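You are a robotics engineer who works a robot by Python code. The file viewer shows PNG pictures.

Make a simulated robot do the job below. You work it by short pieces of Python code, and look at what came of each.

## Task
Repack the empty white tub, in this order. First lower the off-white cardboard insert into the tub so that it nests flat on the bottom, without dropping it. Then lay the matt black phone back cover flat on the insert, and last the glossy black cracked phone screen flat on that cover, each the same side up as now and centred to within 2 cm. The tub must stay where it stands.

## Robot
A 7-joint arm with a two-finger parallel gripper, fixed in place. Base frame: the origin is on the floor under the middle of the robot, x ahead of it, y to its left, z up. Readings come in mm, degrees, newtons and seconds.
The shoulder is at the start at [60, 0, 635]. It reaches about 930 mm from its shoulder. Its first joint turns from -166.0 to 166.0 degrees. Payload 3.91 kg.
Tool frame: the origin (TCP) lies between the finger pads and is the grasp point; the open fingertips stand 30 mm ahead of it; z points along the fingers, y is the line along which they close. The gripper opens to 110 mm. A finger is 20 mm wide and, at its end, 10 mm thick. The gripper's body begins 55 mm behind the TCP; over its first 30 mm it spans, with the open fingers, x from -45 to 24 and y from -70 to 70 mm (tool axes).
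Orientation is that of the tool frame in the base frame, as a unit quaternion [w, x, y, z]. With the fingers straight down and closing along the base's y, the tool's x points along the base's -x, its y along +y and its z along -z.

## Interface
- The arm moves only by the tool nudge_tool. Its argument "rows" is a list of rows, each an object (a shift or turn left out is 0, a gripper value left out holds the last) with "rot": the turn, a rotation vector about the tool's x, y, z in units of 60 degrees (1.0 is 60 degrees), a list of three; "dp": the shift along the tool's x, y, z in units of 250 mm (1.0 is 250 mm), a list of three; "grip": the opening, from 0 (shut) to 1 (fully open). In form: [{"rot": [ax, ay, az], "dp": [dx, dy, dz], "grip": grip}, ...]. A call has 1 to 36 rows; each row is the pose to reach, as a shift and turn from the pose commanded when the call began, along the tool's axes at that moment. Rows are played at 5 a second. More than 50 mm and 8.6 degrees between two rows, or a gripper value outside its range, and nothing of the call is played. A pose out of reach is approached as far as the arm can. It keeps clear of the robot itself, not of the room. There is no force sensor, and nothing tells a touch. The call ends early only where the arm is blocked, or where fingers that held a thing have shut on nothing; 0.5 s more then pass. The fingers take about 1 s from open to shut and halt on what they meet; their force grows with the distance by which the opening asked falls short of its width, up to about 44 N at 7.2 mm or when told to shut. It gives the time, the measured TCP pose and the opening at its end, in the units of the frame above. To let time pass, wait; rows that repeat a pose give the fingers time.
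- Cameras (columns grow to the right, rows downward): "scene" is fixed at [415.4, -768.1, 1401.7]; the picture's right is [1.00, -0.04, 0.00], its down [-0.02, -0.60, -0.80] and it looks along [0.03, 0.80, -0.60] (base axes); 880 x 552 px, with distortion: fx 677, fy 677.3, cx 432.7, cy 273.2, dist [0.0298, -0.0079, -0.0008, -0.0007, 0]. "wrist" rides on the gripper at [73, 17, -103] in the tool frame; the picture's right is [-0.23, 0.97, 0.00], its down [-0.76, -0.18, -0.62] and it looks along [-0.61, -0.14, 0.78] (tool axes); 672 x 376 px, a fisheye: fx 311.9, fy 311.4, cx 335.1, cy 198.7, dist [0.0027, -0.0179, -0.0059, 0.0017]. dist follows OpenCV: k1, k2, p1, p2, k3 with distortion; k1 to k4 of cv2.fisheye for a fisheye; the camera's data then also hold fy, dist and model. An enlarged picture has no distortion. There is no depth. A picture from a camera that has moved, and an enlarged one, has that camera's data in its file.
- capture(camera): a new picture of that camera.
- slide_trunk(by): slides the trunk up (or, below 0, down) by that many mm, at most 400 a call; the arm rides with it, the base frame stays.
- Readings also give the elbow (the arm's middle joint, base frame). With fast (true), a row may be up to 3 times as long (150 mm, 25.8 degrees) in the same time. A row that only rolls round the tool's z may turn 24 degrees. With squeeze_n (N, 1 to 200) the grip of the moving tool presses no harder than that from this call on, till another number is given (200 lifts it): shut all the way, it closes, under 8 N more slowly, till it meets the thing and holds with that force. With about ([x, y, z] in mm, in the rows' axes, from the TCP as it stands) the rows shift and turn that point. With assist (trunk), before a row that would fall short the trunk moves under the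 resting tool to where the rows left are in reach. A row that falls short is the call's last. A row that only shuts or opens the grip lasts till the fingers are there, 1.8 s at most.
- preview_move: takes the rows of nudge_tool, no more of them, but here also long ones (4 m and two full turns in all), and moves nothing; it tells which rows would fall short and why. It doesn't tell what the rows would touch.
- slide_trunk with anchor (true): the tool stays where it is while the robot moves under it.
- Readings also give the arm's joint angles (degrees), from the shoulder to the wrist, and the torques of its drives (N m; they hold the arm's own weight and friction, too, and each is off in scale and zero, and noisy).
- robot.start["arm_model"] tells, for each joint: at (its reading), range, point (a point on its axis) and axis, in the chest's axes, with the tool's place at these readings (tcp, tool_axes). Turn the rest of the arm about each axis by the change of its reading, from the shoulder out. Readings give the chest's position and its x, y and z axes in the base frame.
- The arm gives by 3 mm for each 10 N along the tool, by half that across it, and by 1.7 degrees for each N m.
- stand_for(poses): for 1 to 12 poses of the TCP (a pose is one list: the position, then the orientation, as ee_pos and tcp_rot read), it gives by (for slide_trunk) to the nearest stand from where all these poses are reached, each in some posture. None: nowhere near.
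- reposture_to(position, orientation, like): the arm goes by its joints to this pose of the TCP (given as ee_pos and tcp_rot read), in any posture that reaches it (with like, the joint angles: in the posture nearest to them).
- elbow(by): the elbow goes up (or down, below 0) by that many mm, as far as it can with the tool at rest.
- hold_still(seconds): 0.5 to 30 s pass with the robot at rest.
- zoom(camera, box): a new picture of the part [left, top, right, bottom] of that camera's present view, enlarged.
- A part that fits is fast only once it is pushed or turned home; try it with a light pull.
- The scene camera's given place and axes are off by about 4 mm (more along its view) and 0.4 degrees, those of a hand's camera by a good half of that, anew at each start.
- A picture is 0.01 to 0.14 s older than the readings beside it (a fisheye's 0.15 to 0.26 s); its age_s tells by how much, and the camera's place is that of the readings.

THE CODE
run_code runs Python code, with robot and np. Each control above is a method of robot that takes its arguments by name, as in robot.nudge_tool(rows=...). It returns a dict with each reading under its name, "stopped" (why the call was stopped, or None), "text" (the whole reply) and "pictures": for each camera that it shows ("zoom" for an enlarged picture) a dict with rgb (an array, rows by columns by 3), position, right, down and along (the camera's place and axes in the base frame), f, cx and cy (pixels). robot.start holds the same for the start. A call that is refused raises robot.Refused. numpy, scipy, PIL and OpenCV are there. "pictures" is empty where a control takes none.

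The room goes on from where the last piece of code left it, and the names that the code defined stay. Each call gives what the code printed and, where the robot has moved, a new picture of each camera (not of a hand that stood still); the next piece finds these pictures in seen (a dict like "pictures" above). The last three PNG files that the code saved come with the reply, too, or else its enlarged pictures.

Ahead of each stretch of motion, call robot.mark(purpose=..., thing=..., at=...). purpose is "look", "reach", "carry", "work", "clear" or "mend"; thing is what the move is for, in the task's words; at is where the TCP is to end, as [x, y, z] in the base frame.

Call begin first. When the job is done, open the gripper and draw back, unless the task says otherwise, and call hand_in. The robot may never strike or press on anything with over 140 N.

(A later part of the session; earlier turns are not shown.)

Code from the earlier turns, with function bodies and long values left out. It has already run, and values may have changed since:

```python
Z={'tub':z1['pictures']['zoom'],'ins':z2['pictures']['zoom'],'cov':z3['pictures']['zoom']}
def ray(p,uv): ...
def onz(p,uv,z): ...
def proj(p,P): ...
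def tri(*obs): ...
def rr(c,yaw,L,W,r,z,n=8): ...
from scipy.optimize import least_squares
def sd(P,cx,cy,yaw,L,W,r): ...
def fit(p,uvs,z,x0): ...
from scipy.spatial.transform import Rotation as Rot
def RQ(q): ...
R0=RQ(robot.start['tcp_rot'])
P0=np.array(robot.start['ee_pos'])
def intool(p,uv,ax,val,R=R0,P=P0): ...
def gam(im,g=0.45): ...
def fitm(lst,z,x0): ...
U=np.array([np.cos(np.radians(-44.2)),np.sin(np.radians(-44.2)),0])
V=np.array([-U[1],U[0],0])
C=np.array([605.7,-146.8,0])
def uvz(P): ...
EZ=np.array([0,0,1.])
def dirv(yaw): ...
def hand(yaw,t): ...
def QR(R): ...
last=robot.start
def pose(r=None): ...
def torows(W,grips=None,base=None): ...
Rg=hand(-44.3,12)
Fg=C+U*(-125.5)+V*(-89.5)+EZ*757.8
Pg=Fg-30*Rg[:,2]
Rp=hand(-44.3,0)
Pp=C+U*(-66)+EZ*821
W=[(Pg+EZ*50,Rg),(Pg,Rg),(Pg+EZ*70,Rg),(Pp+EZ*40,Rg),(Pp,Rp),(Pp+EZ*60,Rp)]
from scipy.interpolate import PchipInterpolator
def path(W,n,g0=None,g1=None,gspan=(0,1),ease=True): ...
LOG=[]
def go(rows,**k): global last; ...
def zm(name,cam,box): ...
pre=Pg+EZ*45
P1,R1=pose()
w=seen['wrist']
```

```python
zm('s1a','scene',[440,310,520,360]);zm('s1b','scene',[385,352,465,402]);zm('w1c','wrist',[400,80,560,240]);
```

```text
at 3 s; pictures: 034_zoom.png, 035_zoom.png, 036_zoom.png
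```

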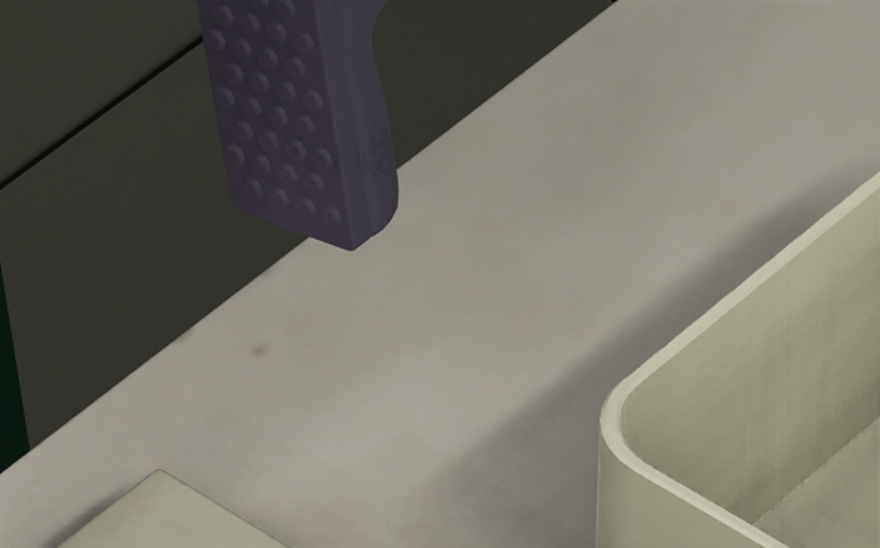

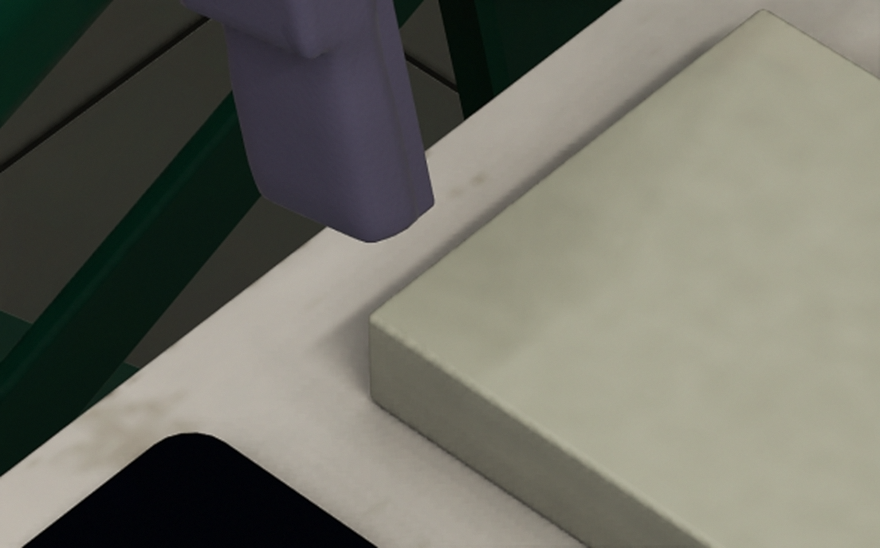

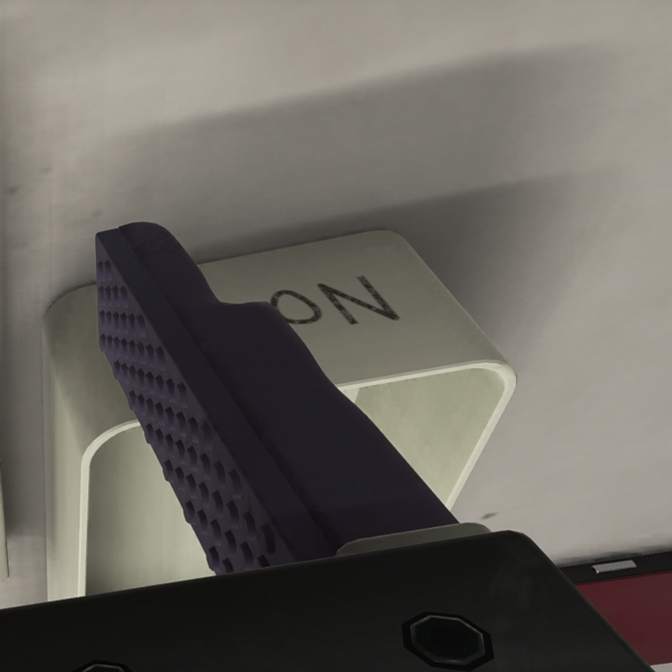

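```python
STOP={0:(P0,R0,110.),1:(P1,R1,92.)}
for k,p in Z.items(): p['stop']=0 if np.allclose(p['tool'][0],P0) else 1
def isw(p): return p['position'][2]<1300
def rv(x): return Rot.from_rotvec(np.radians(x)).as_matrix()
PAR={'sc':(np.zeros(6),[3,4,4,.3,.3,.3]),'wr':(np.zeros(6),[2,2,2,.25,.25,.25]),'zt':([746.],[10]),'fin':([9.8,0.5,30.],[.3,.5,.3]),
 'ins':([499.5,-168.4,-44.3,147,71,13],[20,20,5,5,5,5]),'tub':([605.6,-146.8,-44.3,163.7,83.2,12,42.5,2,2],[20,20,5,5,5,3,5,1,1]),
 'scr':([429.2,-226.4,-44.4,152,72,7,2.5],[20,20,5,5,5,3,2]),'cov':([844.5,220.5,46.5,152.5,71,8,7],[20,20,5,5,5,3,3])}
def addstop(i): PAR['t%d'%i]=(np.zeros(6),[.8,.8,.8,.12,.12,.12])
addstop(0);addstop(1)
def toolp(X,i):
    P,R,_=STOP[i];d=X['t%d'%i];return P+d[:3],rv(d[3:])@R
MOUNT=np.array([73,17,-103.])
MAX=np.mean([STOP[i][1].T@np.c_[Z[k]['right'],Z[k]['down'],Z[k]['along']] for i,k in((0,'w1'),(1,'w1a'))],0);MAX=Rot.from_matrix(MAX).as_matrix()
def cam(X,k):
    p=Z[k] if isinstance(k,str) else k;q=dict(p)
    if isw(p):
        P,R=toolp(X,p['stop']);A=R@rv(X['wr'][3:])@MAX;q['position']=P+R@(MOUNT+X['wr'][:3])
    else:
        A=rv(X['sc'][3:])@np.c_[p['right'],p['down'],p['along']];q['position']=p['position']+X['sc'][:3]
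    q['right'],q['down'],q['along']=A.T;return q
FING=[('fr2',(116,191),1,1),('fr2',(113,455),-1,1),('fl',(516,108),1,-1),('fl',(575,220),-1,-1),('w1a',(570,238),1,1),('w1a',(573,341),-1,1),('w1a',(39,352),1,-1),('w1a',(80,435),-1,-1),('s1a',(231,208),1,1),('s1a',(353,251),-1,1),('s1b',(435,204),-1,-1)]
INS=[('s1b',(370,318),-1,-1,1),('s1b',(371,400),-1,-1,0),('s1b',(763,8),-1,1,1),('insA',(783,320),1,1,1),('insA',(596,502),1,-1,1),('insA',(594,541),1,-1,0),
 ('w1',(236,93),-1,-1,1),('w1',(417,198),-1,1,1),('w1',(251,461),1,1,1),('w1a',(104,215),-1,-1,1),('w1a',(457,138),-1,1,1),('w1a',(489,557),1,1,1),('w1a',(275,589),1,-1,1),('w1a',(113,177),-1,-1,0),('w1a',(447,102),-1,1,0)]
STAIN=[[('scrA',(71,266)),('w2',(394,270)),('w1b',(124,279))],[('scrA',(120,228)),('w2',(430,292)),('w1b',(177,268))],[('scrA',(75,390)),('w2',(325,300)),('w1b',(137,374))],[('insA',(787,366)),('w1a',(271,602))],[('s1a',(260,350)),('w1',(522,200))],[('tubB',(607,11)),('w1c',(490,515))],[('s1b',(477,180)),('w1a',(257,65)),('w1',(355,96))]]
# edge points: (picture, pts, object, level, inset)
EDG=[('tubA',[(100,262),(110,238),(220,147),(335,56),(372,45),(415,54),(600,155),(800,261),(122,296),(300,402),(500,521)],'tub','top',0),
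('tubB',[(640,71),(667,108),(658,133),(560,236),(470,329),(435,339),(395,329),(200,217),(20,112),(560,27)],'tub','top',0),
('tubA',[(114,262),(122,242),(225,155),(342,62),(372,54),(408,60),(600,164),(800,271),(130,289),(300,391),(500,509)],'tub','top',1),
('tubB',[(632,77),(654,108),(646,129),(560,220),(462,322),(435,329),(402,322),(200,206),(20,102),(560,37)],'tub','top',1),
('tubB',[(100,337),(300,458),(500,421),(580,337),(400,503)],'tub','bot',0),('tubA',[(260,291),(500,296),(700,409),(360,230)],'tub','floor',1),
('w1c',[(400,374),(480,361),(517,378),(480,455),(82,470),(79,580),(110,429)],'tub','top',0),('w1c',[(260,251),(340,236),(70,291)],'tub','bot',0),
('w1',[(378,371),(470,408),(545,457),(480,543),(213,605),(290,487)],'tub','top',0),
('scrA',[(171,184),(260,105),(362,33),(560,163),(740,287),(810,343),(720,441),(623,526),(400,360)],'scr','top',0),('scrA',[(623,532),(400,366)],'scr','bot',0),
('cov2',[(89,349),(96,337),(270,191),(440,48),(468,39),(495,43),(640,97),(775,145),(791,163),(785,177),(620,330),(455,485),(425,492),(395,486),(250,428),(105,369)],'cov','top',0),('cov2',[(100,401),(395,519),(425,524),(450,512),(775,208),(250,461)],'cov','bot',0)]
WREF={0:'w1',1:'w1a'}
EXTRA=[]
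def resid(X):
    r=[];CC={}
    def c(k):
        if k not in CC: CC[k]=cam(X,k)
        return CC[k]
    def pt(k,uv,P,s=0.25):
        o,d=ray(c(k),uv);e=np.cross(d,P-o);r.extend(e/s)
    for k,(m,s) in PAR.items(): r.extend((X[k]-np.array(m))/np.array(s))
    for i,k in WREF.items():
        P,R=toolp(X,i);r.extend((P+R@MOUNT-Z[k]['position'])/0.8)
        r.extend(np.degrees(Rot.from_matrix(np.c_[Z[k]['right'],Z[k]['down'],Z[k]['along']]@(R@MAX).T).as_rotvec())/0.12)
    zt=X['zt'][0];a,b,h=X['fin']
    for k,uv,sx,sy in FING:
        i=Z[k]['stop'];P,R=toolp(X,i);pt(k,uv,P+R@[sx*a,sy*(STOP[i][2]/2+b),h])
    x,y,yaw,L,W,T=X['ins']
    for k,uv,su,sv,t in INS: pt(k,uv,np.array([x,y,zt+t*T])+dirv(yaw)*su*L/2+dirv(yaw+90)*sv*W/2)
    for s in STAIN:
        P=tri(*[(c(k),uv) for k,uv in s])[0];P[2]=zt
        for k,uv in s: pt(k,uv,P,0.4)
    for k,uvs,ob,lev,ins in EDG:
        o=X[ob];z=zt+{'top':o[6],'bot':0,'floor':o[-1]}[lev]
        r.extend((sd(np.array([onz(c(k),uv,z) for uv in uvs]),*o[:6])+(o[7] if ins else 0))/0.4)
    for f in EXTRA: f(X,c,pt,r)
    return np.array(r)
def solve():
    global X
    ks=list(PAR);n=np.cumsum([0]+[len(PAR[k][0]) for k in ks])
    un=lambda v:{k:v[n[i]:n[i+1]] for i,k in enumerate(ks)}
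    s=least_squares(lambda v:resid(un(v)),np.concatenate([np.array(X.get(k,PAR[k][0]),float) for k in ks]),loss='soft_l1',f_scale=2,max_nfev=15)
    X=un(s.x);sg=un(np.sqrt(np.diag(np.linalg.inv(s.jac.T@s.jac))))
    for k in ks: print(k,X[k],'+-',sg[k])
    print('rms',np.sqrt((s.fun**2).mean()),'max',np.abs(s.fun).max())
X={};solve()
```

```text
sc [-0.51 -1.18  0.08  0.17  0.24 -0.15] +- [2.02 2.4  2.15 0.08 0.11 0.12]
wr [ 0.21 -0.58  0.96 -0.01 -0.02 -0.3 ] +- [0.38 0.4  0.59 0.11 0.11 0.11]
zt [748.74] +- [0.77]
fin [ 9.6   0.73 30.12] +- [0.1 0.2 0.3]
ins [ 497.74 -168.92  -44.6   147.48   71.44   13.6 ] +- [0.79 0.66 0.14 0.52 0.28 0.2 ]
tub [ 604.24 -146.62  -44.71  163.66   82.96   11.52   43.19    1.96    1.77] +- [0.97 0.75 0.17 0.6  0.36 0.41 0.26 0.12 0.33]
scr [ 427.39 -226.22  -44.93  152.74   71.1     5.99    2.44] +- [0.78 0.88 0.34 0.79 0.59 0.78 0.66]
cov [843.67 219.59  46.38 152.43  71.11   7.8    6.61] +- [1.92 2.05 0.18 0.88 0.39 0.64 0.2 ]
t0 [ 0.6  -0.04 -0.84 -0.   -0.04  0.07] +- [0.57 0.5  0.58 0.08 0.08 0.08]
t1 [ 2.65  1.21 -0.95  0.01  0.05  0.25] +- [0.73 0.57 0.57 0.07 0.07 0.09]
rms 7.027865593343983 max 77.79219264379137
at 3 s; pictures: none, as the robot has not moved
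```

```python
for s in STAIN: print(s,tri(*[(cam(X,k),uv) for k,uv in s]))
r=resid(X);print(len(r),[(i,round(v,1)) for i,v in enumerate(r) if abs(v)>2.5])
for k in ('w1a','w1c','w1','fr2'): print(k,Z[k]['position'],Z[k]['stop'],Z[k]['f'],Z[k]['cx'],Z[k]['cy'])
am=robot.start['arm_model']
def FK(rd):
    q=np.array(rd['joint angles'])-am['at'];P=np.array(am['tcp']);R=np.array(am['tool_axes']).T
    for j in range(6,-1,-1):
        a=np.array(am['axis'][j]);M=rv(a/np.linalg.norm(a)*q[j]);o=np.array(am['point'][j]);P=o+M@(P-o);R=M@R
    A=np.array(rd['chest axes']).T
    return np.array(rd['chest position'])+A@P,A@R
print(FK(robot.start)[0],P0,Z['w1']['position']-R0@MOUNT);print(FK(last)[0],P1,Z['w1a']['position']-R1@MOUNT)
```

```text
[('scrA', (71, 266)), ('w2', (394, 270)), ('w1b', (124, 279))] (array([ 326.98, -221.  ,  748.38]), [0.1, 0.0, 0.2])
[('scrA', (120, 228)), ('w2', (430, 292)), ('w1b', (177, 268))] (array([ 338.21, -209.94,  748.58]), [0.1, 0.4, 0.4])
[('scrA', (75, 390)), ('w2', (325, 300)), ('w1b', (137, 374))] (array([ 330.41, -258.12,  748.51]), [0.3, 0.2, 0.4])
[('insA', (787, 366)), ('w1a', (271, 602))] (array([ 545.07, -239.53,  778.95]), [25.2, 25.2])
[('s1a', (260, 350)), ('w1', (522, 200))] (array([486.24, -55.25, 748.45]), [0.3, 0.3])
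[('tubB', (607, 11)), ('w1c', (490, 515))] (array([ 702.27, -107.89,  747.88]), [0.2, 0.2])
[('s1b', (477, 180)), ('w1a', (257, 65)), ('w1', (355, 96))] (array([ 434.22, -105.87,  748.37]), [0.2, 0.4, 0.2])
301 [(51, np.float64(3.3)), (63, np.float64(3.5)), (73, np.float64(-2.8)), (174, np.float64(-77.8)), (175, np.float64(59.3)), (176, np.float64(32.6)), (177, np.float64(42.9)), (178, np.float64(-6.1)), (179, np.float64(46.5)), (247, np.float64(-2.5)), (265, np.float64(3.9))]
w1a [391.6 -43.8 915.8] 1 840.8 302.6 476.5
w1c [391.6 -43.8 915.8] 1 909.4 -193.1 490.1
w1 [ 330.9  -43.1 1085.9] 0 946.6 459.3 439.2
fr2 [ 330.9  -43.1 1085.9] 0 2245.0 -747.4 855.9
[402.39 -61.54 985.52] [404.1 -60.6 985. ] [404.11 -60.31 983.08]
[ 445.66 -121.01  832.08] [ 446.7 -120.6  830.8] [ 446.29 -120.97  830.48]
at 3 s; pictures: none, as the robot has not moved
```

```python
STAIN[3]=[('ins',(662,425)),('w1a',(271,602))]
solve()
r=resid(X);print(len(r),[(i,round(float(v),1)) for i,v in enumerate(r) if abs(v)>2.])
print(toolp(X,0)[0],toolp(X,1)[0],toolp(X,1)[0]-toolp(X,0)[0],pre-P0)
```

```text
sc [-1.48  0.37  0.92  0.09  0.6  -0.38] +- [2.03 2.29 2.12 0.08 0.11 0.12]
wr [-0.09  0.54  1.23  0.26 -0.01  0.08] +- [0.35 0.38 0.57 0.11 0.1  0.1 ]
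zt [750.22] +- [0.71]
fin [ 9.55  0.64 29.99] +- [0.1  0.19 0.3 ]
ins [ 494.84 -170.33  -45.07  147.24   71.11   13.44] +- [0.57 0.56 0.13 0.51 0.27 0.19]
tub [ 601.07 -149.01  -45.15  163.38   82.27   11.38   42.8     1.98    1.42] +- [0.76 0.65 0.17 0.59 0.35 0.4  0.25 0.12 0.33]
scr [ 424.35 -226.72  -45.23  152.58   70.28    5.11    2.36] +- [0.59 0.79 0.32 0.77 0.55 0.76 0.62]
cov [839.3  211.18  45.97 149.9   70.68   7.56   6.68] +- [1.74 1.92 0.17 0.85 0.38 0.63 0.2 ]
t0 [-0.57 -0.2  -1.13 -0.02  0.02 -0.05] +- [0.5  0.47 0.57 0.08 0.08 0.07]
t1 [ 0.47  0.12 -0.06 -0.06  0.03  0.08] +- [0.5  0.47 0.51 0.07 0.07 0.07]
rms 0.673732383773311 max 4.072090237678698
301 [(73, -2.2), (186, 2.4), (190, -2.1), (245, -2.2), (247, -2.0), (265, 4.1)]
[403.53 -60.8  983.87] [ 447.17 -120.48  830.74] [  43.64  -59.68 -153.13] [  44.77  -58.51 -152.86]
at 3 s; pictures: none, as the robot has not moved
```

```python
def obj(k,X_=None):
    o=(X_ or X)[k];return np.array([o[0],o[1],0]),dirv(o[2]),dirv(o[2]+90),o
zt=X['zt'][0];ci,ui,vi,oi=obj('ins')
Rg=hand(oi[2],12);Fg=ci-ui*(oi[3]/2-9.5)+EZ*(zt+oi[5]-4.7+9.5*np.tan(np.radians(12)));Pg=Fg-30*Rg[:,2]
EST=toolp(X,1)
_pose=pose
def pose(r=None):
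    if r is None and EST is not None: return EST
    r=r or last;return np.array(r['ee_pos'],float),RQ(r['tcp_rot'])
def go(rows,op=None,**k):
    global last,EST,NS
    last=robot.nudge_tool(rows=rows,**k);LOG.append(last);EST=None
    NS=max(STOP)+1;STOP[NS]=(*pose(),op or last['opening'])
    print('stop',NS,last['stopped'],last['time'],last['ee_pos'],last['tcp_rot'],'open',last['opening'],'\n q',last['joint angles'],'\n tau',last['joint torques'])
    return last
def zm(name,cam_,box):
    Z[name]=robot.zoom(camera=cam_,box=box)['pictures']['zoom'];Z[name]['stop']=max(STOP);return Z[name]
robot.mark(purpose='reach',thing='off-white cardboard insert',at=Pg.tolist())
go(path([(Pg,Rg)],6,92,82),op=82);print(Pg,QR(Rg))
zm('s2','scene',[395,335,505,410]);zm('w2a','wrist',[215,85,455,235]);
```

```text
stop 2 None 4.8 [445.8, -118.8, 793.3] [0.094, 0.383, 0.918, -0.04] open 82.0 
 q [12.5, -2.8, -1.6, 101.7, -6.5, 71.2, 32.8] 
 tau [0.09, -8.74, -0.22, -8.97, -0.14, -0.11, -0.03]
[ 445.15 -120.52  790.32] [np.float64(0.09654740296399522), np.float64(0.38114484794168096), np.float64(0.9185871789081402), np.float64(-0.04005993776836291)]
at 5 s; pictures: scene, wrist, 038_zoom.png, 039_zoom.png
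```

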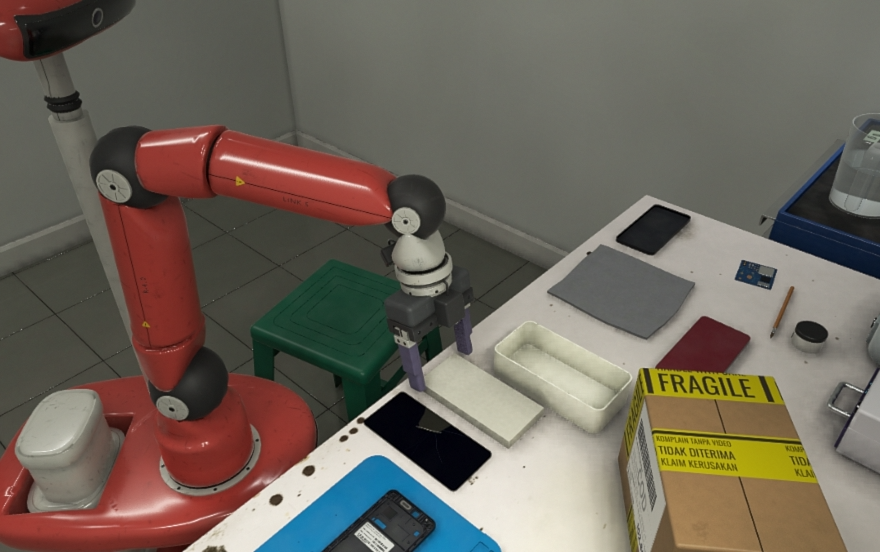

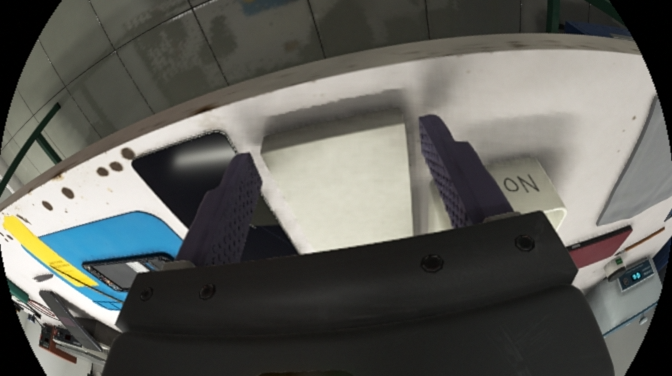

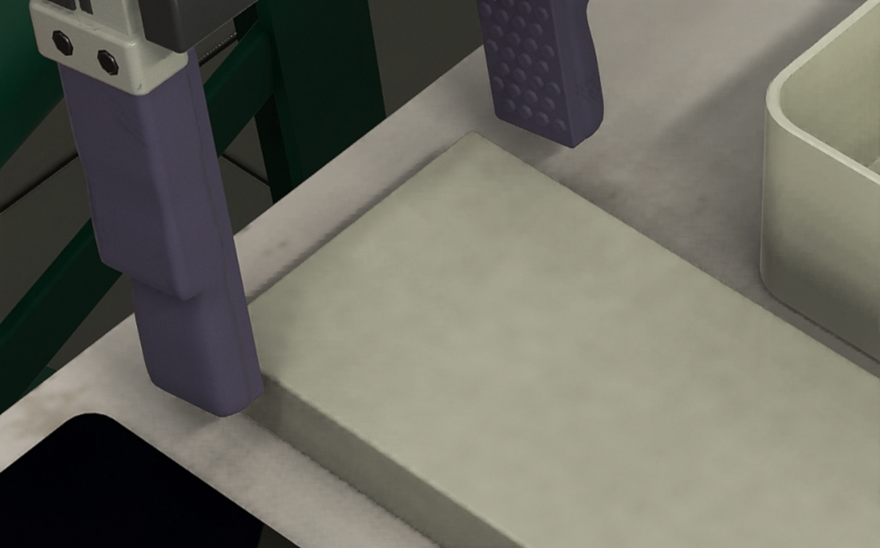

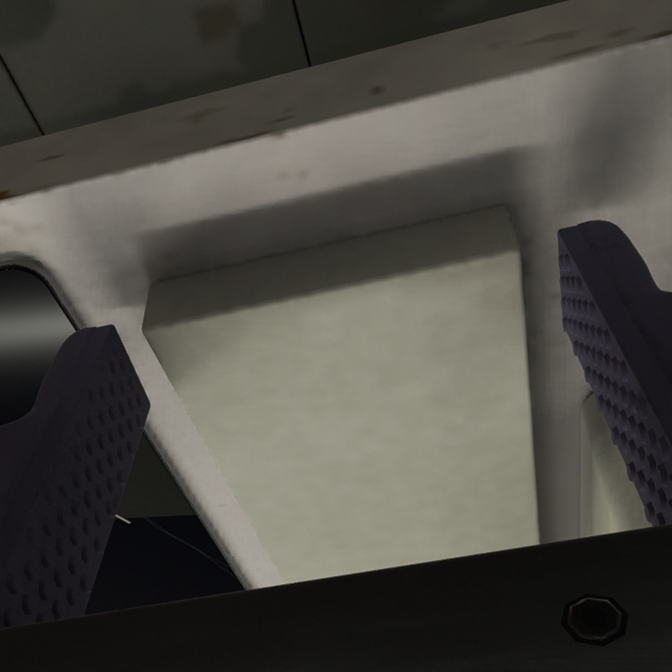

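```python
addstop(2);WREF[2]='w2a'
FING+=[('s2',(496,116),1,1),('s2',(573,149),-1,1),('s2',(263,393),-1,-1),('w2a',(558,229),1,1),('w2a',(114,324),1,-1),('w2a',(150,404),-1,-1)]
INS+=[('w2a',(141,331),-1,-1,1),('w2a',(519,250),-1,1,1),('w2a',(153,281),-1,-1,0),('w2a',(508,204),-1,1,0)]
STAIN[6].append(('w2a',(301,174)))
solve()
P2,R2=toolp(X,2);print(P2,Z['w2a']['position']-STOP[2][1]@MOUNT,FK(last)[0])
zt=X['zt'][0];ci,ui,vi,oi=obj('ins')
for sx in (1,-1):
  for sy in (1,-1):
    q=P2+R2@[10*sx,41*sy,30]-ci;print(sx,sy,q@ui+oi[3]/2,q@vi,q[2]-zt-oi[5])
```

```text
sc [-0.57  1.23  0.86  0.08  0.62 -0.31] +- [1.94 2.14 2.06 0.08 0.11 0.11]
wr [ 0.    0.37  1.24  0.24 -0.02  0.05] +- [0.34 0.36 0.54 0.1  0.1  0.1 ]
zt [750.48] +- [0.56]
fin [ 9.58  0.66 30.  ] +- [0.08 0.17 0.3 ]
ins [ 494.81 -170.    -45.05  147.05   70.98   13.56] +- [0.45 0.46 0.12 0.47 0.25 0.18]
tub [ 600.87 -148.64  -45.09  163.21   82.17   11.35   42.84    1.97    1.47] +- [0.64 0.54 0.16 0.56 0.33 0.4  0.24 0.12 0.33]
scr [ 424.39 -226.37  -45.16  152.49   70.21    5.11    2.35] +- [0.49 0.71 0.32 0.75 0.55 0.76 0.62]
cov [838.36 211.35  46.03 149.65  70.61   7.55   6.68] +- [1.58 1.77 0.17 0.82 0.37 0.63 0.2 ]
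t0 [-0.52 -0.06 -1.1  -0.01  0.02 -0.05] +- [0.46 0.44 0.56 0.08 0.08 0.07]
t1 [ 0.48  0.35  0.15 -0.06  0.02  0.1 ] +- [0.4  0.39 0.39 0.07 0.07 0.07]
t2 [-0.63 -0.24  0.16 -0.06 -0.02 -0.06] +- [0.4  0.39 0.43 0.08 0.08 0.08]
rms 0.716032820435818 max 4.186947245101389
[ 445.17 -119.04  793.46] [ 444.73 -118.43  794.01] [ 444.51 -119.59  794.9 ]
1 1 -1.0550421111353643 41.8285201418284 -2.0708012086460332
1 -1 -1.494102595073116 -40.170164934733776 -1.9195675939185168
-1 1 18.523164555433098 41.73122247585294 2.0138477218410724
-1 -1 18.084104071495346 -40.26746260070923 2.165081336568589
at 5 s; pictures: none, as the robot has not moved
```

```python
EST=(P2,R2)
tgt=P2-EZ*3.0-vi*0.8+ui*0.5
robot.mark(purpose='reach',thing='off-white cardboard insert',at=tgt.tolist())
rows=path([(tgt,R2)],2,82,78);rows.append(dict(rows[-1],grip=0.0))
go(rows,op=71,squeeze_n=18);print(tgt)
zm('s3','scene',[395,335,505,410]);zm('w3a','wrist',[215,85,455,235]);
```

```text
stop 3 None 6.3 [444.1, -121.3, 789.1] [0.096, 0.384, 0.918, -0.038] open 69.8 
 q [12.7, -3.0, -1.8, 102.6, -6.2, 70.2, 32.4] 
 tau [0.21, -8.66, -0.2, -7.9, -0.1, -0.14, -0.01]
[ 444.96 -119.96  790.46]
at 6 s; pictures: scene, wrist, 042_zoom.png, 043_zoom.png
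```

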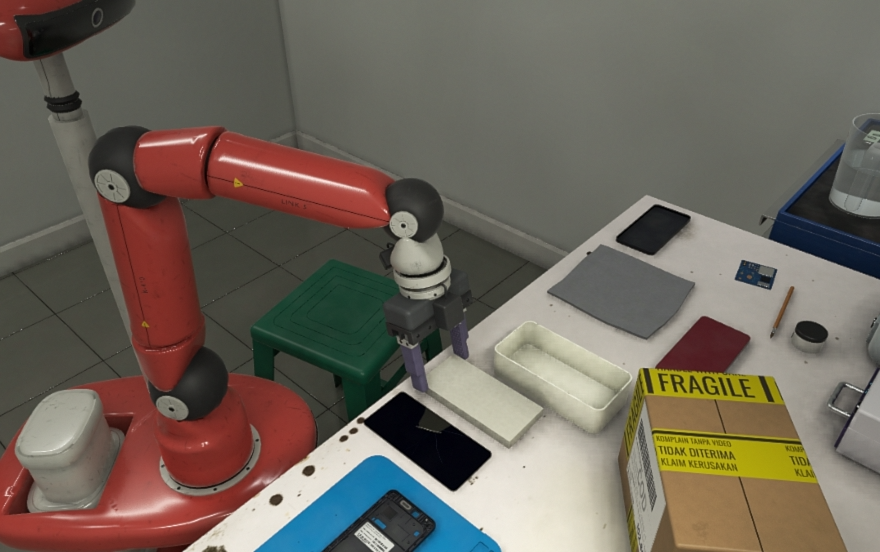

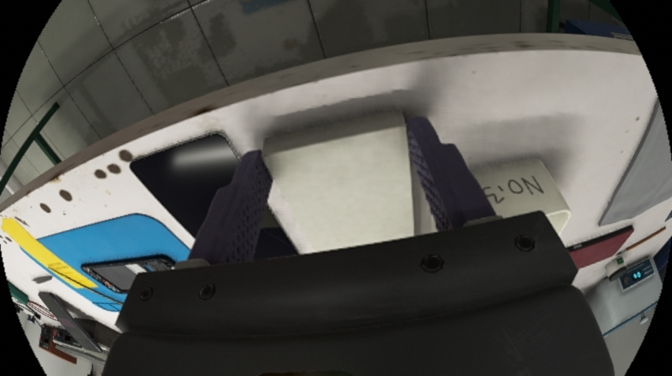

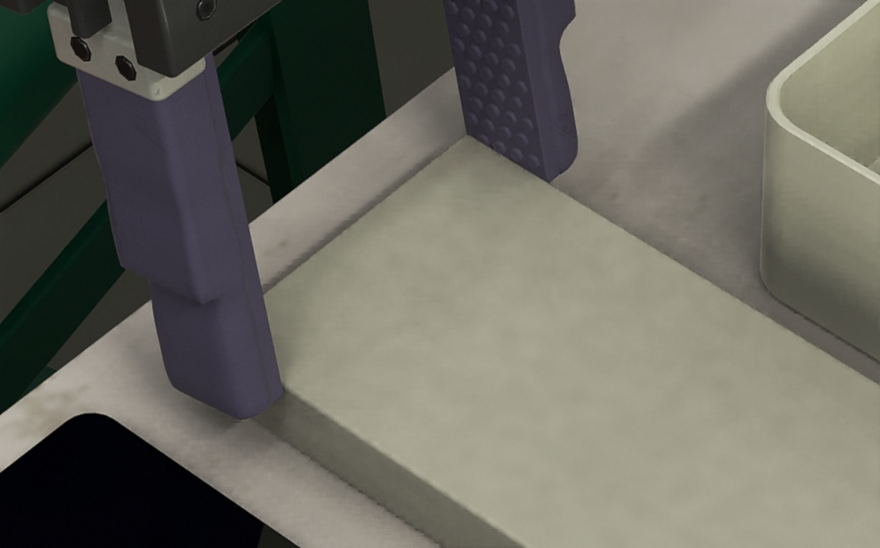

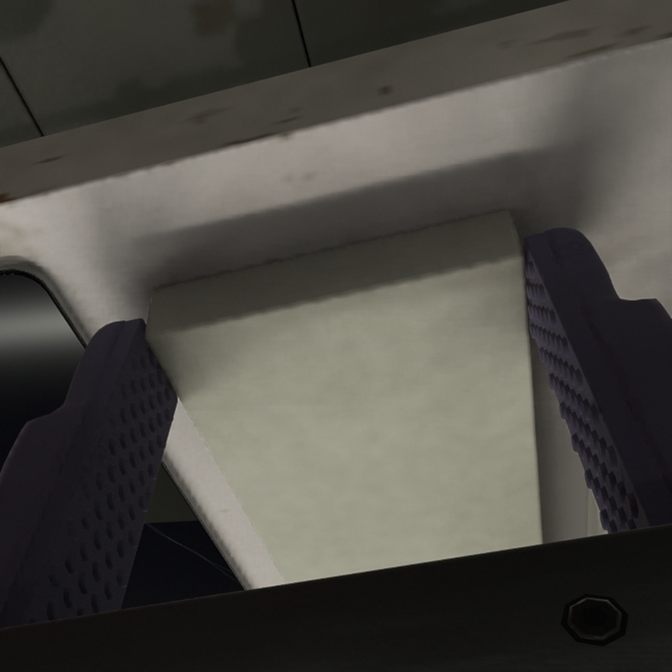

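```python
def fit_tool(i,fing,wpts=(),wkey=None):
    # refine the tool pose of stop i from fingertip corners in the scene camera and known world points in the wrist camera
    P,R,op=STOP[i];a,b,h=X['fin']
    def f(d):
        X['t%d'%i]=d;Pt,Rt=toolp(X,i);r=list(d/[.8,.8,.8,.12,.12,.12])
        if wkey: r+=list((Pt+Rt@MOUNT-Z[wkey]['position'])/.8)
        for k,uv,sx,sy in fing:
            o,dd=ray(cam(X,k),uv);r+=list(np.cross(dd,Pt+Rt@[sx*a,sy*(op/2+b),h]-o)/.3)
        for k,uv,Pw in wpts:
            o,dd=ray(cam(X,k),uv);r+=list(np.cross(dd,Pw-o)/.3)
        return r
    s=least_squares(f,np.zeros(6));X['t%d'%i]=s.x;print('tool corr',s.x,'max res',np.abs(s.fun).max());return toolp(X,i)
def fit_box(obs,c0,R0_,dims):
    def f(d):
        R=rv(d[3:])@R0_;r=list(d/[10,10,10,5,5,5])
        for k,uv,su,sv,t in obs:
            o,dd=ray(cam(X,k),uv);r+=list(np.cross(dd,c0+d[:3]+R@(np.array([su/2,sv/2,t])*dims)-o)/.3)
        return r
    s=least_squares(f,np.zeros(6));print('box corr',s.x,'max res',np.abs(s.fun).max());return c0+s.x[:3],rv(s.x[3:])@R0_
SP=[tri(*[(cam(X,k),uv) for k,uv in s])[0] for s in STAIN]
STOP[3]=(*STOP[3][:2],69.8)
P3,R3=fit_tool(3,[('s3',(284,394),-1,-1)],[('w3a',(308,176),SP[6])],'w3a')
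DI=oi[3:6].copy();Ri=np.c_[ui,vi,EZ]
cI,RI=fit_box([('s3',(468,134),-1,1,1),('w3a',(146,338),-1,-1,1),('w3a',(524,252),-1,1,1),('w3a',(155,287),-1,-1,0),('w3a',(511,209),-1,1,0),('insA',(783,320),1,1,1),('insA',(596,502),1,-1,1)],ci+EZ*zt,Ri,DI)
print(P3,cI)
for sx in (1,-1):
  for sy in (1,-1): print(sx,sy,RI.T@(P3+R3@[10*sx,35*sy,30]-cI)+[DI[0]/2,0,-DI[2]])
inP,inR=R3.T@(cI-P3),R3.T@RI
EST=(P3,R3)
ct,ut,vt,ot=obj('tub')
robot.mark(purpose='carry',thing='off-white cardboard insert',at=(ct-ut*65+EZ*824).tolist())
go(path([(P3+EZ*30,R3)],5),op=69.8)
zm('s4','scene',[395,315,560,445]);zm('w4a','wrist',[215,85,455,235]);
```

```text
tool corr [ 0.43  0.55  1.09 -0.06 -0.02  0.01] max res 1.357381423967156
box corr [ 0.04 -0.45 -0.42 -0.03 -0.47  0.21] max res 2.0982737707620442
[ 444.53 -120.75  790.19] [ 494.85 -170.45  750.06]
1 1 [-0.43 34.95 -4.47]
1 -1 [ -1.07 -35.05  -4.33]
-1 1 [19.17 34.78 -0.46]
-1 -1 [ 18.52 -35.22  -0.33]
stop 4 None 7.7 [444.5, -119.8, 820.2] [0.096, 0.384, 0.918, -0.037] open 69.7 
 q [12.6, -3.1, -1.9, 97.6, -5.9, 75.3, 31.8] 
 tau [0.04, -8.42, -0.08, -8.72, -0.13, -0.09, -0.01]
at 8 s; pictures: scene, wrist, 046_zoom.png, 047_zoom.png
```

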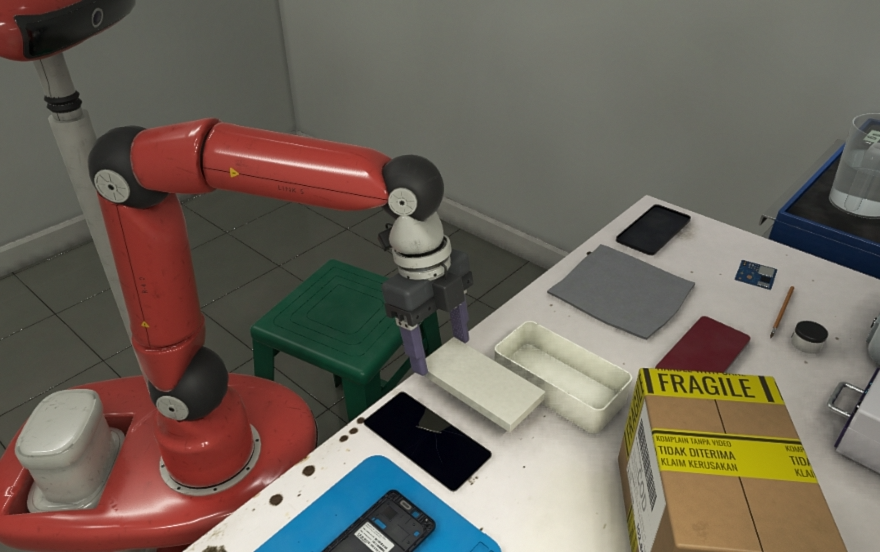

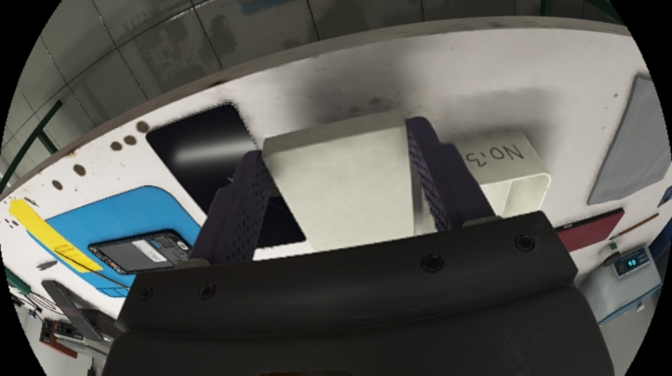

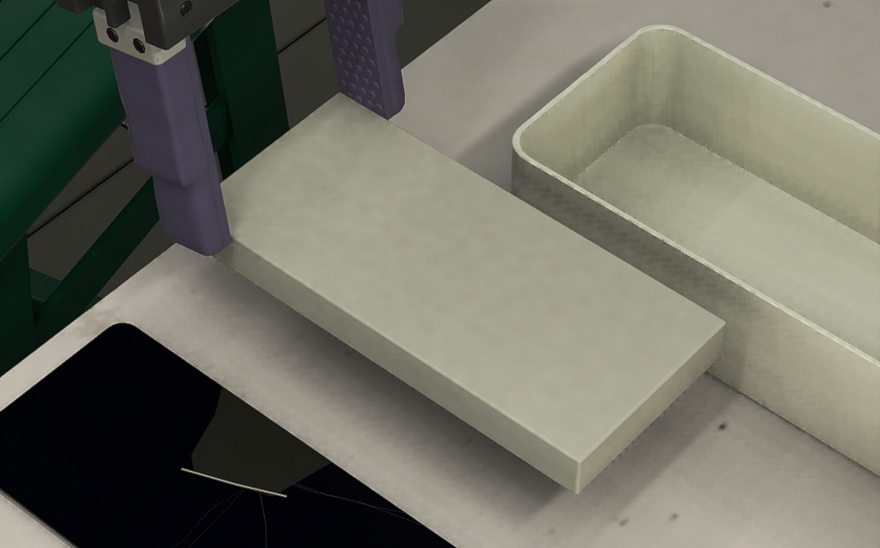

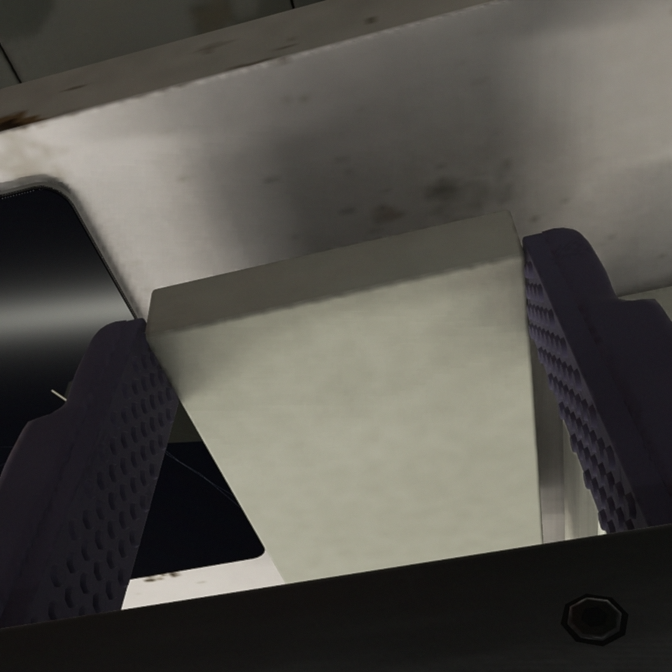

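```python
P4,R4=fit_tool(4,[('s4',(230,241),-1,-1)],[],'w4a')
c4,RI4=fit_box([('s4',(340,92),-1,1,1),('w4a',(146,338),-1,-1,1),('w4a',(524,252),-1,1,1),('w4a',(153,289),-1,-1,0),('w4a',(509,209),-1,1,0),('s4',(726,322),1,1,1),('s4',(580,460),1,-1,1),('s4',(578,494),1,-1,0)],P4+R4@inP,R4@inR,DI)
inP,inR=R4.T@(c4-P4),R4.T@RI4
zr=zt+ot[6];zf=zt+ot[8];Lin=ot[3]-2*ot[7]
def objpose(s,z,phi,L,v=0):
    f=np.radians(phi);u=np.cos(f)*ut-np.sin(f)*EZ;R=np.c_[u,vt,np.cross(u,vt)]
    return ct+ut*(s-Lin/2)+vt*v+EZ*z+u*L/2,R
def hand_for(c,R): Rt=R@inR.T;return c-Rt@inP,Rt
EST=(P4,R4)
Pa,Ra=hand_for(*objpose(6.3,zr+7+147*np.sin(np.radians(4)),4,DI[0]))
print(P4,Pa)
W=[(P4+EZ*27+(Pa-P4)*[.03,.03,0],R4),(P4+EZ*38+(Pa-P4)*[.45,.45,0],R4),(Pa,Ra)]
go(path(W,13),op=69.8)
zm('s5','scene',[470,280,650,435]);zm('w5a','wrist',[215,65,455,235]);
```

```text
tool corr [-0.37 -0.33  0.    0.01  0.04 -0.04] max res 0.8961699790982891
box corr [ 0.18 -0.07 -0.47 -0.34  0.72  0.21] max res 2.0245987251012805
[ 444.13 -120.13  820.2 ] [ 552.72 -100.87  850.98]
stop 5 None 10.5 [554.3, -100.1, 850.6] [0.066, 0.385, 0.92, -0.023] open 69.7 
 q [10.0, 15.4, 0.2, 69.6, -4.4, 88.1, 35.5] 
 tau [0.19, -15.03, -0.14, -8.43, -0.14, -0.19, -0.03]
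at 10 s; pictures: scene, wrist, 050_zoom.png, 051_zoom.png
```

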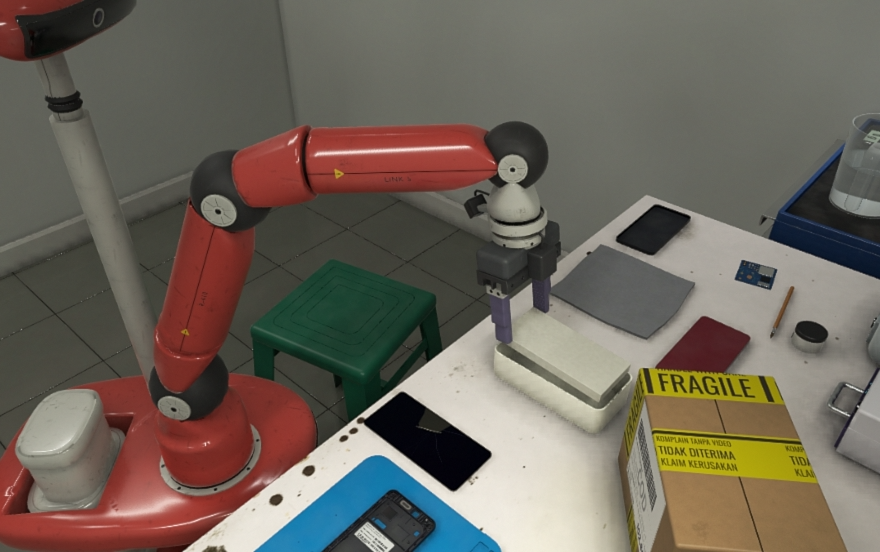

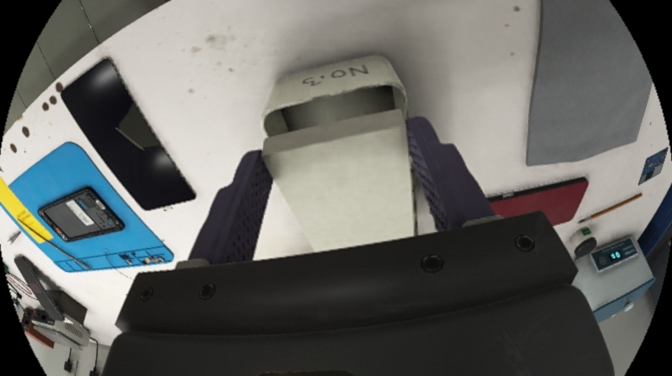

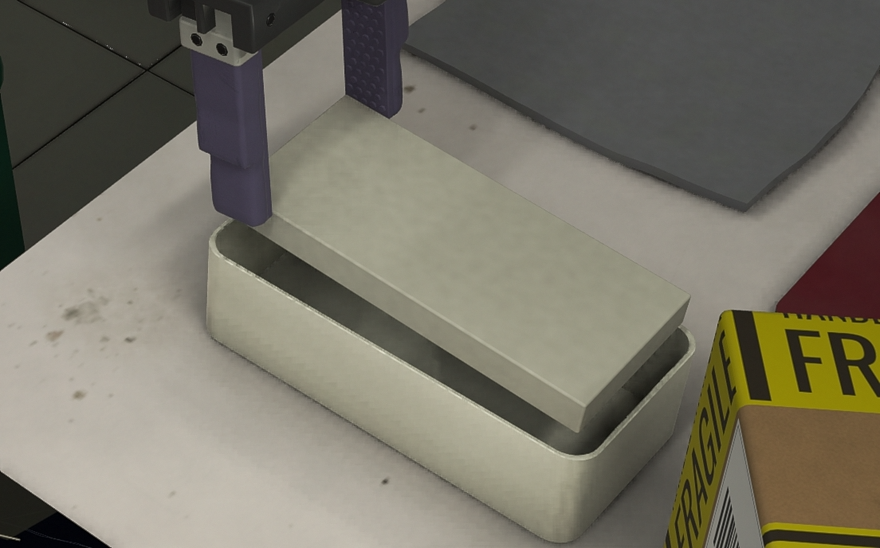

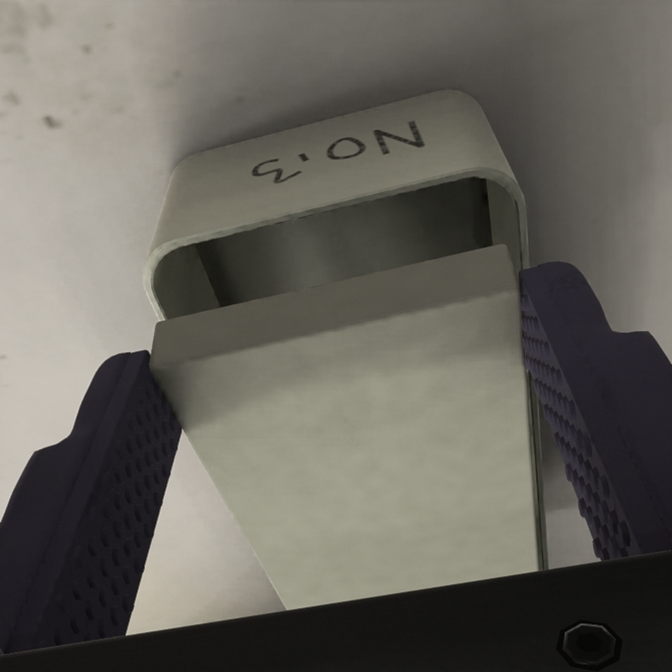

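```python
for i,k in((4,'w4a'),(5,'w5a')): addstop(i);WREF[i]=k
PAR['inh']=(np.zeros(6),[3,3,3,2,2,2]);inP0,inR0=inP.copy(),inR.copy()
INH=[('s4',(340,92),-1,1,1),('w4a',(146,338),-1,-1,1),('w4a',(524,252),-1,1,1),('w4a',(153,289),-1,-1,0),('w4a',(509,209),-1,1,0),('s4',(726,322),1,1,1),('s4',(580,460),1,-1,1),('s4',(578,494),1,-1,0),
('s5',(346,94),-1,1,1),('s5',(690,297),1,1,1),('s5',(584,406),1,-1,1),('s5',(580,433),1,-1,0),('w5a',(157,322),-1,-1,0),('w5a',(506,243),-1,1,0)]
def f_inh(X,c,pt,r):
    D=X['ins'][3:6]
    for k,uv,su,sv,t in INH:
        P,R=toolp(X,Z[k]['stop']);pt(k,uv,P+R@(inP0+X['inh'][:3]+rv(X['inh'][3:])@inR0@(np.array([su/2,sv/2,t])*D)),0.3)
EXTRA.append(f_inh)
FING+=[('s4',(230,241),-1,-1),('s5',(272,215),-1,-1)]
STAIN.append([('s5',(130,339)),('w5a',(51,121))])
EDG+=[('w5a',[(260,136),(350,113),(420,95)],'tub','bot',0),('w5a',[(143,280),(152,308),(526,215),(529,255),(546,540),(300,212),(430,179)],'tub','top',0),('w5a',[(300,219),(430,186),(220,238),(153,282),(480,177)],'tub','top',1)]
solve()
def upd():
    global zt,ct,ut,vt,ot,zr,zf,Lin,Win,Rt_
    zt=X['zt'][0];ct,ut,vt,ot=obj('tub');zr=zt+ot[6];zf=zt+ot[8];Lin=ot[3]-2*ot[7];Win=ot[4]-2*ot[7];Rt_=np.c_[ut,vt,EZ]
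upd();DI=X['ins'][3:6].copy();inP=inP0+X['inh'][:3];inR=rv(X['inh'][3:])@inR0
def intub(P): return Rt_.T@(P-ct)+[Lin/2,0,-zf]
def report(P,R,D):
    print('tub inside',Lin,Win,zr-zf)
    for su in(-1,1):
        for t in (0,1): print(su,t,[intub(P+R@(inP+inR@(np.array([su/2,sv/2,t])*D))) for sv in(-1,1)])
    for sx in(1,-1): print('tip',sx,[intub(P+R@[10*sx,39*sy,30]) for sy in(-1,1)])
report(*toolp(X,5),DI)
```

```text
sc [-3.19  0.85  0.69  0.11  0.45 -0.41] +- [1.96 1.93 1.89 0.08 0.11 0.11]
wr [0.05 0.41 0.8  0.26 0.05 0.04] +- [0.32 0.35 0.51 0.1  0.1  0.09]
zt [750.55] +- [0.49]
fin [ 9.64  0.76 30.  ] +- [0.08 0.15 0.29]
ins [ 495.2  -169.95  -45.07  147.14   70.79   13.65] +- [0.35 0.38 0.11 0.43 0.23 0.16]
tub [ 601.52 -148.47  -45.13  162.93   82.49   11.21   42.85    1.94    1.45] +- [0.5  0.44 0.14 0.5  0.3  0.38 0.22 0.11 0.32]
scr [ 424.71 -226.4   -45.22  152.35   70.33    5.11    2.35] +- [0.43 0.66 0.31 0.72 0.54 0.76 0.62]
cov [840.47 212.87  46.   150.57  70.71   7.6    6.68] +- [1.46 1.63 0.16 0.79 0.36 0.63 0.2 ]
t0 [ 0.    0.06 -0.94  0.01 -0.03 -0.06] +- [0.42 0.42 0.53 0.07 0.07 0.07]
t1 [ 0.87  0.31  0.28 -0.05 -0.05  0.1 ] +- [0.33 0.32 0.33 0.07 0.07 0.07]
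t2 [-0.19 -0.23  0.25 -0.06 -0.04 -0.06] +- [0.33 0.33 0.37 0.08 0.08 0.08]
t4 [-0.24 -0.11  0.06 -0.01  0.03  0.01] +- [0.33 0.46 0.47 0.08 0.08 0.08]
t5 [-1.13 -0.52 -0.49 -0.1   0.06  0.03] +- [0.4  0.36 0.35 0.09 0.09 0.08]
inh [-0.06  0.02  0.09  0.15  0.09  0.05] +- [0.27 0.24 0.42 0.29 0.22 0.16]
rms 0.7793067610811314 max 3.5170114275339293
tub inside 159.05228525988142 78.6148336041949 41.39855328954127
-1 0 [array([  6.48, -35.6 ,  57.95]), array([ 5.88, 35.18, 57.51])]
-1 1 [array([  7.4 , -35.51,  71.57]), array([ 6.8 , 35.27, 71.12])]
1 0 [array([153.28, -34.41,  48.01]), array([152.67,  36.37,  47.57])]
1 1 [array([154.2 , -34.32,  61.63]), array([153.59,  36.46,  61.19])]
tip 1 [array([  5.64, -39.27,  66.75]), array([ 5.94, 38.72, 67.26])]
tip -1 [array([ 25.44, -39.37,  69.55]), array([25.74, 38.63, 70.06])]
at 10 s; pictures: none, as the robot has not moved
```

```python
EST=toolp(X,5)
Pb,Rb=hand_for(*objpose(5.5,zf+32.6+4,12.8,DI[0]))
Pm,Rm=hand_for(*objpose(6.0,zf+49,9,DI[0]))
report(Pb,Rb,DI)
go(path([(Pm,Rm),(Pb,Rb)],9),op=69.8);print(Pb)
zm('s6','scene',[480,295,645,435]);zm('w6a','wrist',[215,65,455,235]);zm('s6b','scene',[480,300,570,370]);
```

```text
tub inside 159.05228525988142 78.6148336041949 41.39855328954127
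-1 0 [array([  5.5 , -35.39,  36.6 ]), array([ 5.5 , 35.39, 36.6 ])]
-1 1 [array([  8.52, -35.39,  49.91]), array([ 8.52, 35.39, 49.91])]
1 0 [array([148.98, -35.39,   4.  ]), array([148.98,  35.39,   4.  ])]
1 1 [array([152.  , -35.39,  17.31]), array([152.  ,  35.39,  17.31])]
tip 1 [array([  5.99, -39.11,  45.41]), array([ 7.11, 38.87, 46.25])]
tip -1 [array([ 25.99, -39.39,  45.09]), array([27.1 , 38.59, 45.93])]
stop 6 None 12.4 [559.2, -105.7, 825.6] [-0.009, 0.392, 0.92, 0.009] open 69.7 
 q [12.8, 20.6, 0.3, 65.6, 1.2, 94.4, 33.8] 
 tau [0.13, -16.62, -0.03, -8.64, 0.06, 0.15, -0.02]
[ 557.   -104.59  827.66]
at 12 s; pictures: scene, wrist, 054_zoom.png, 055_zoom.png, 056_zoom.png
```

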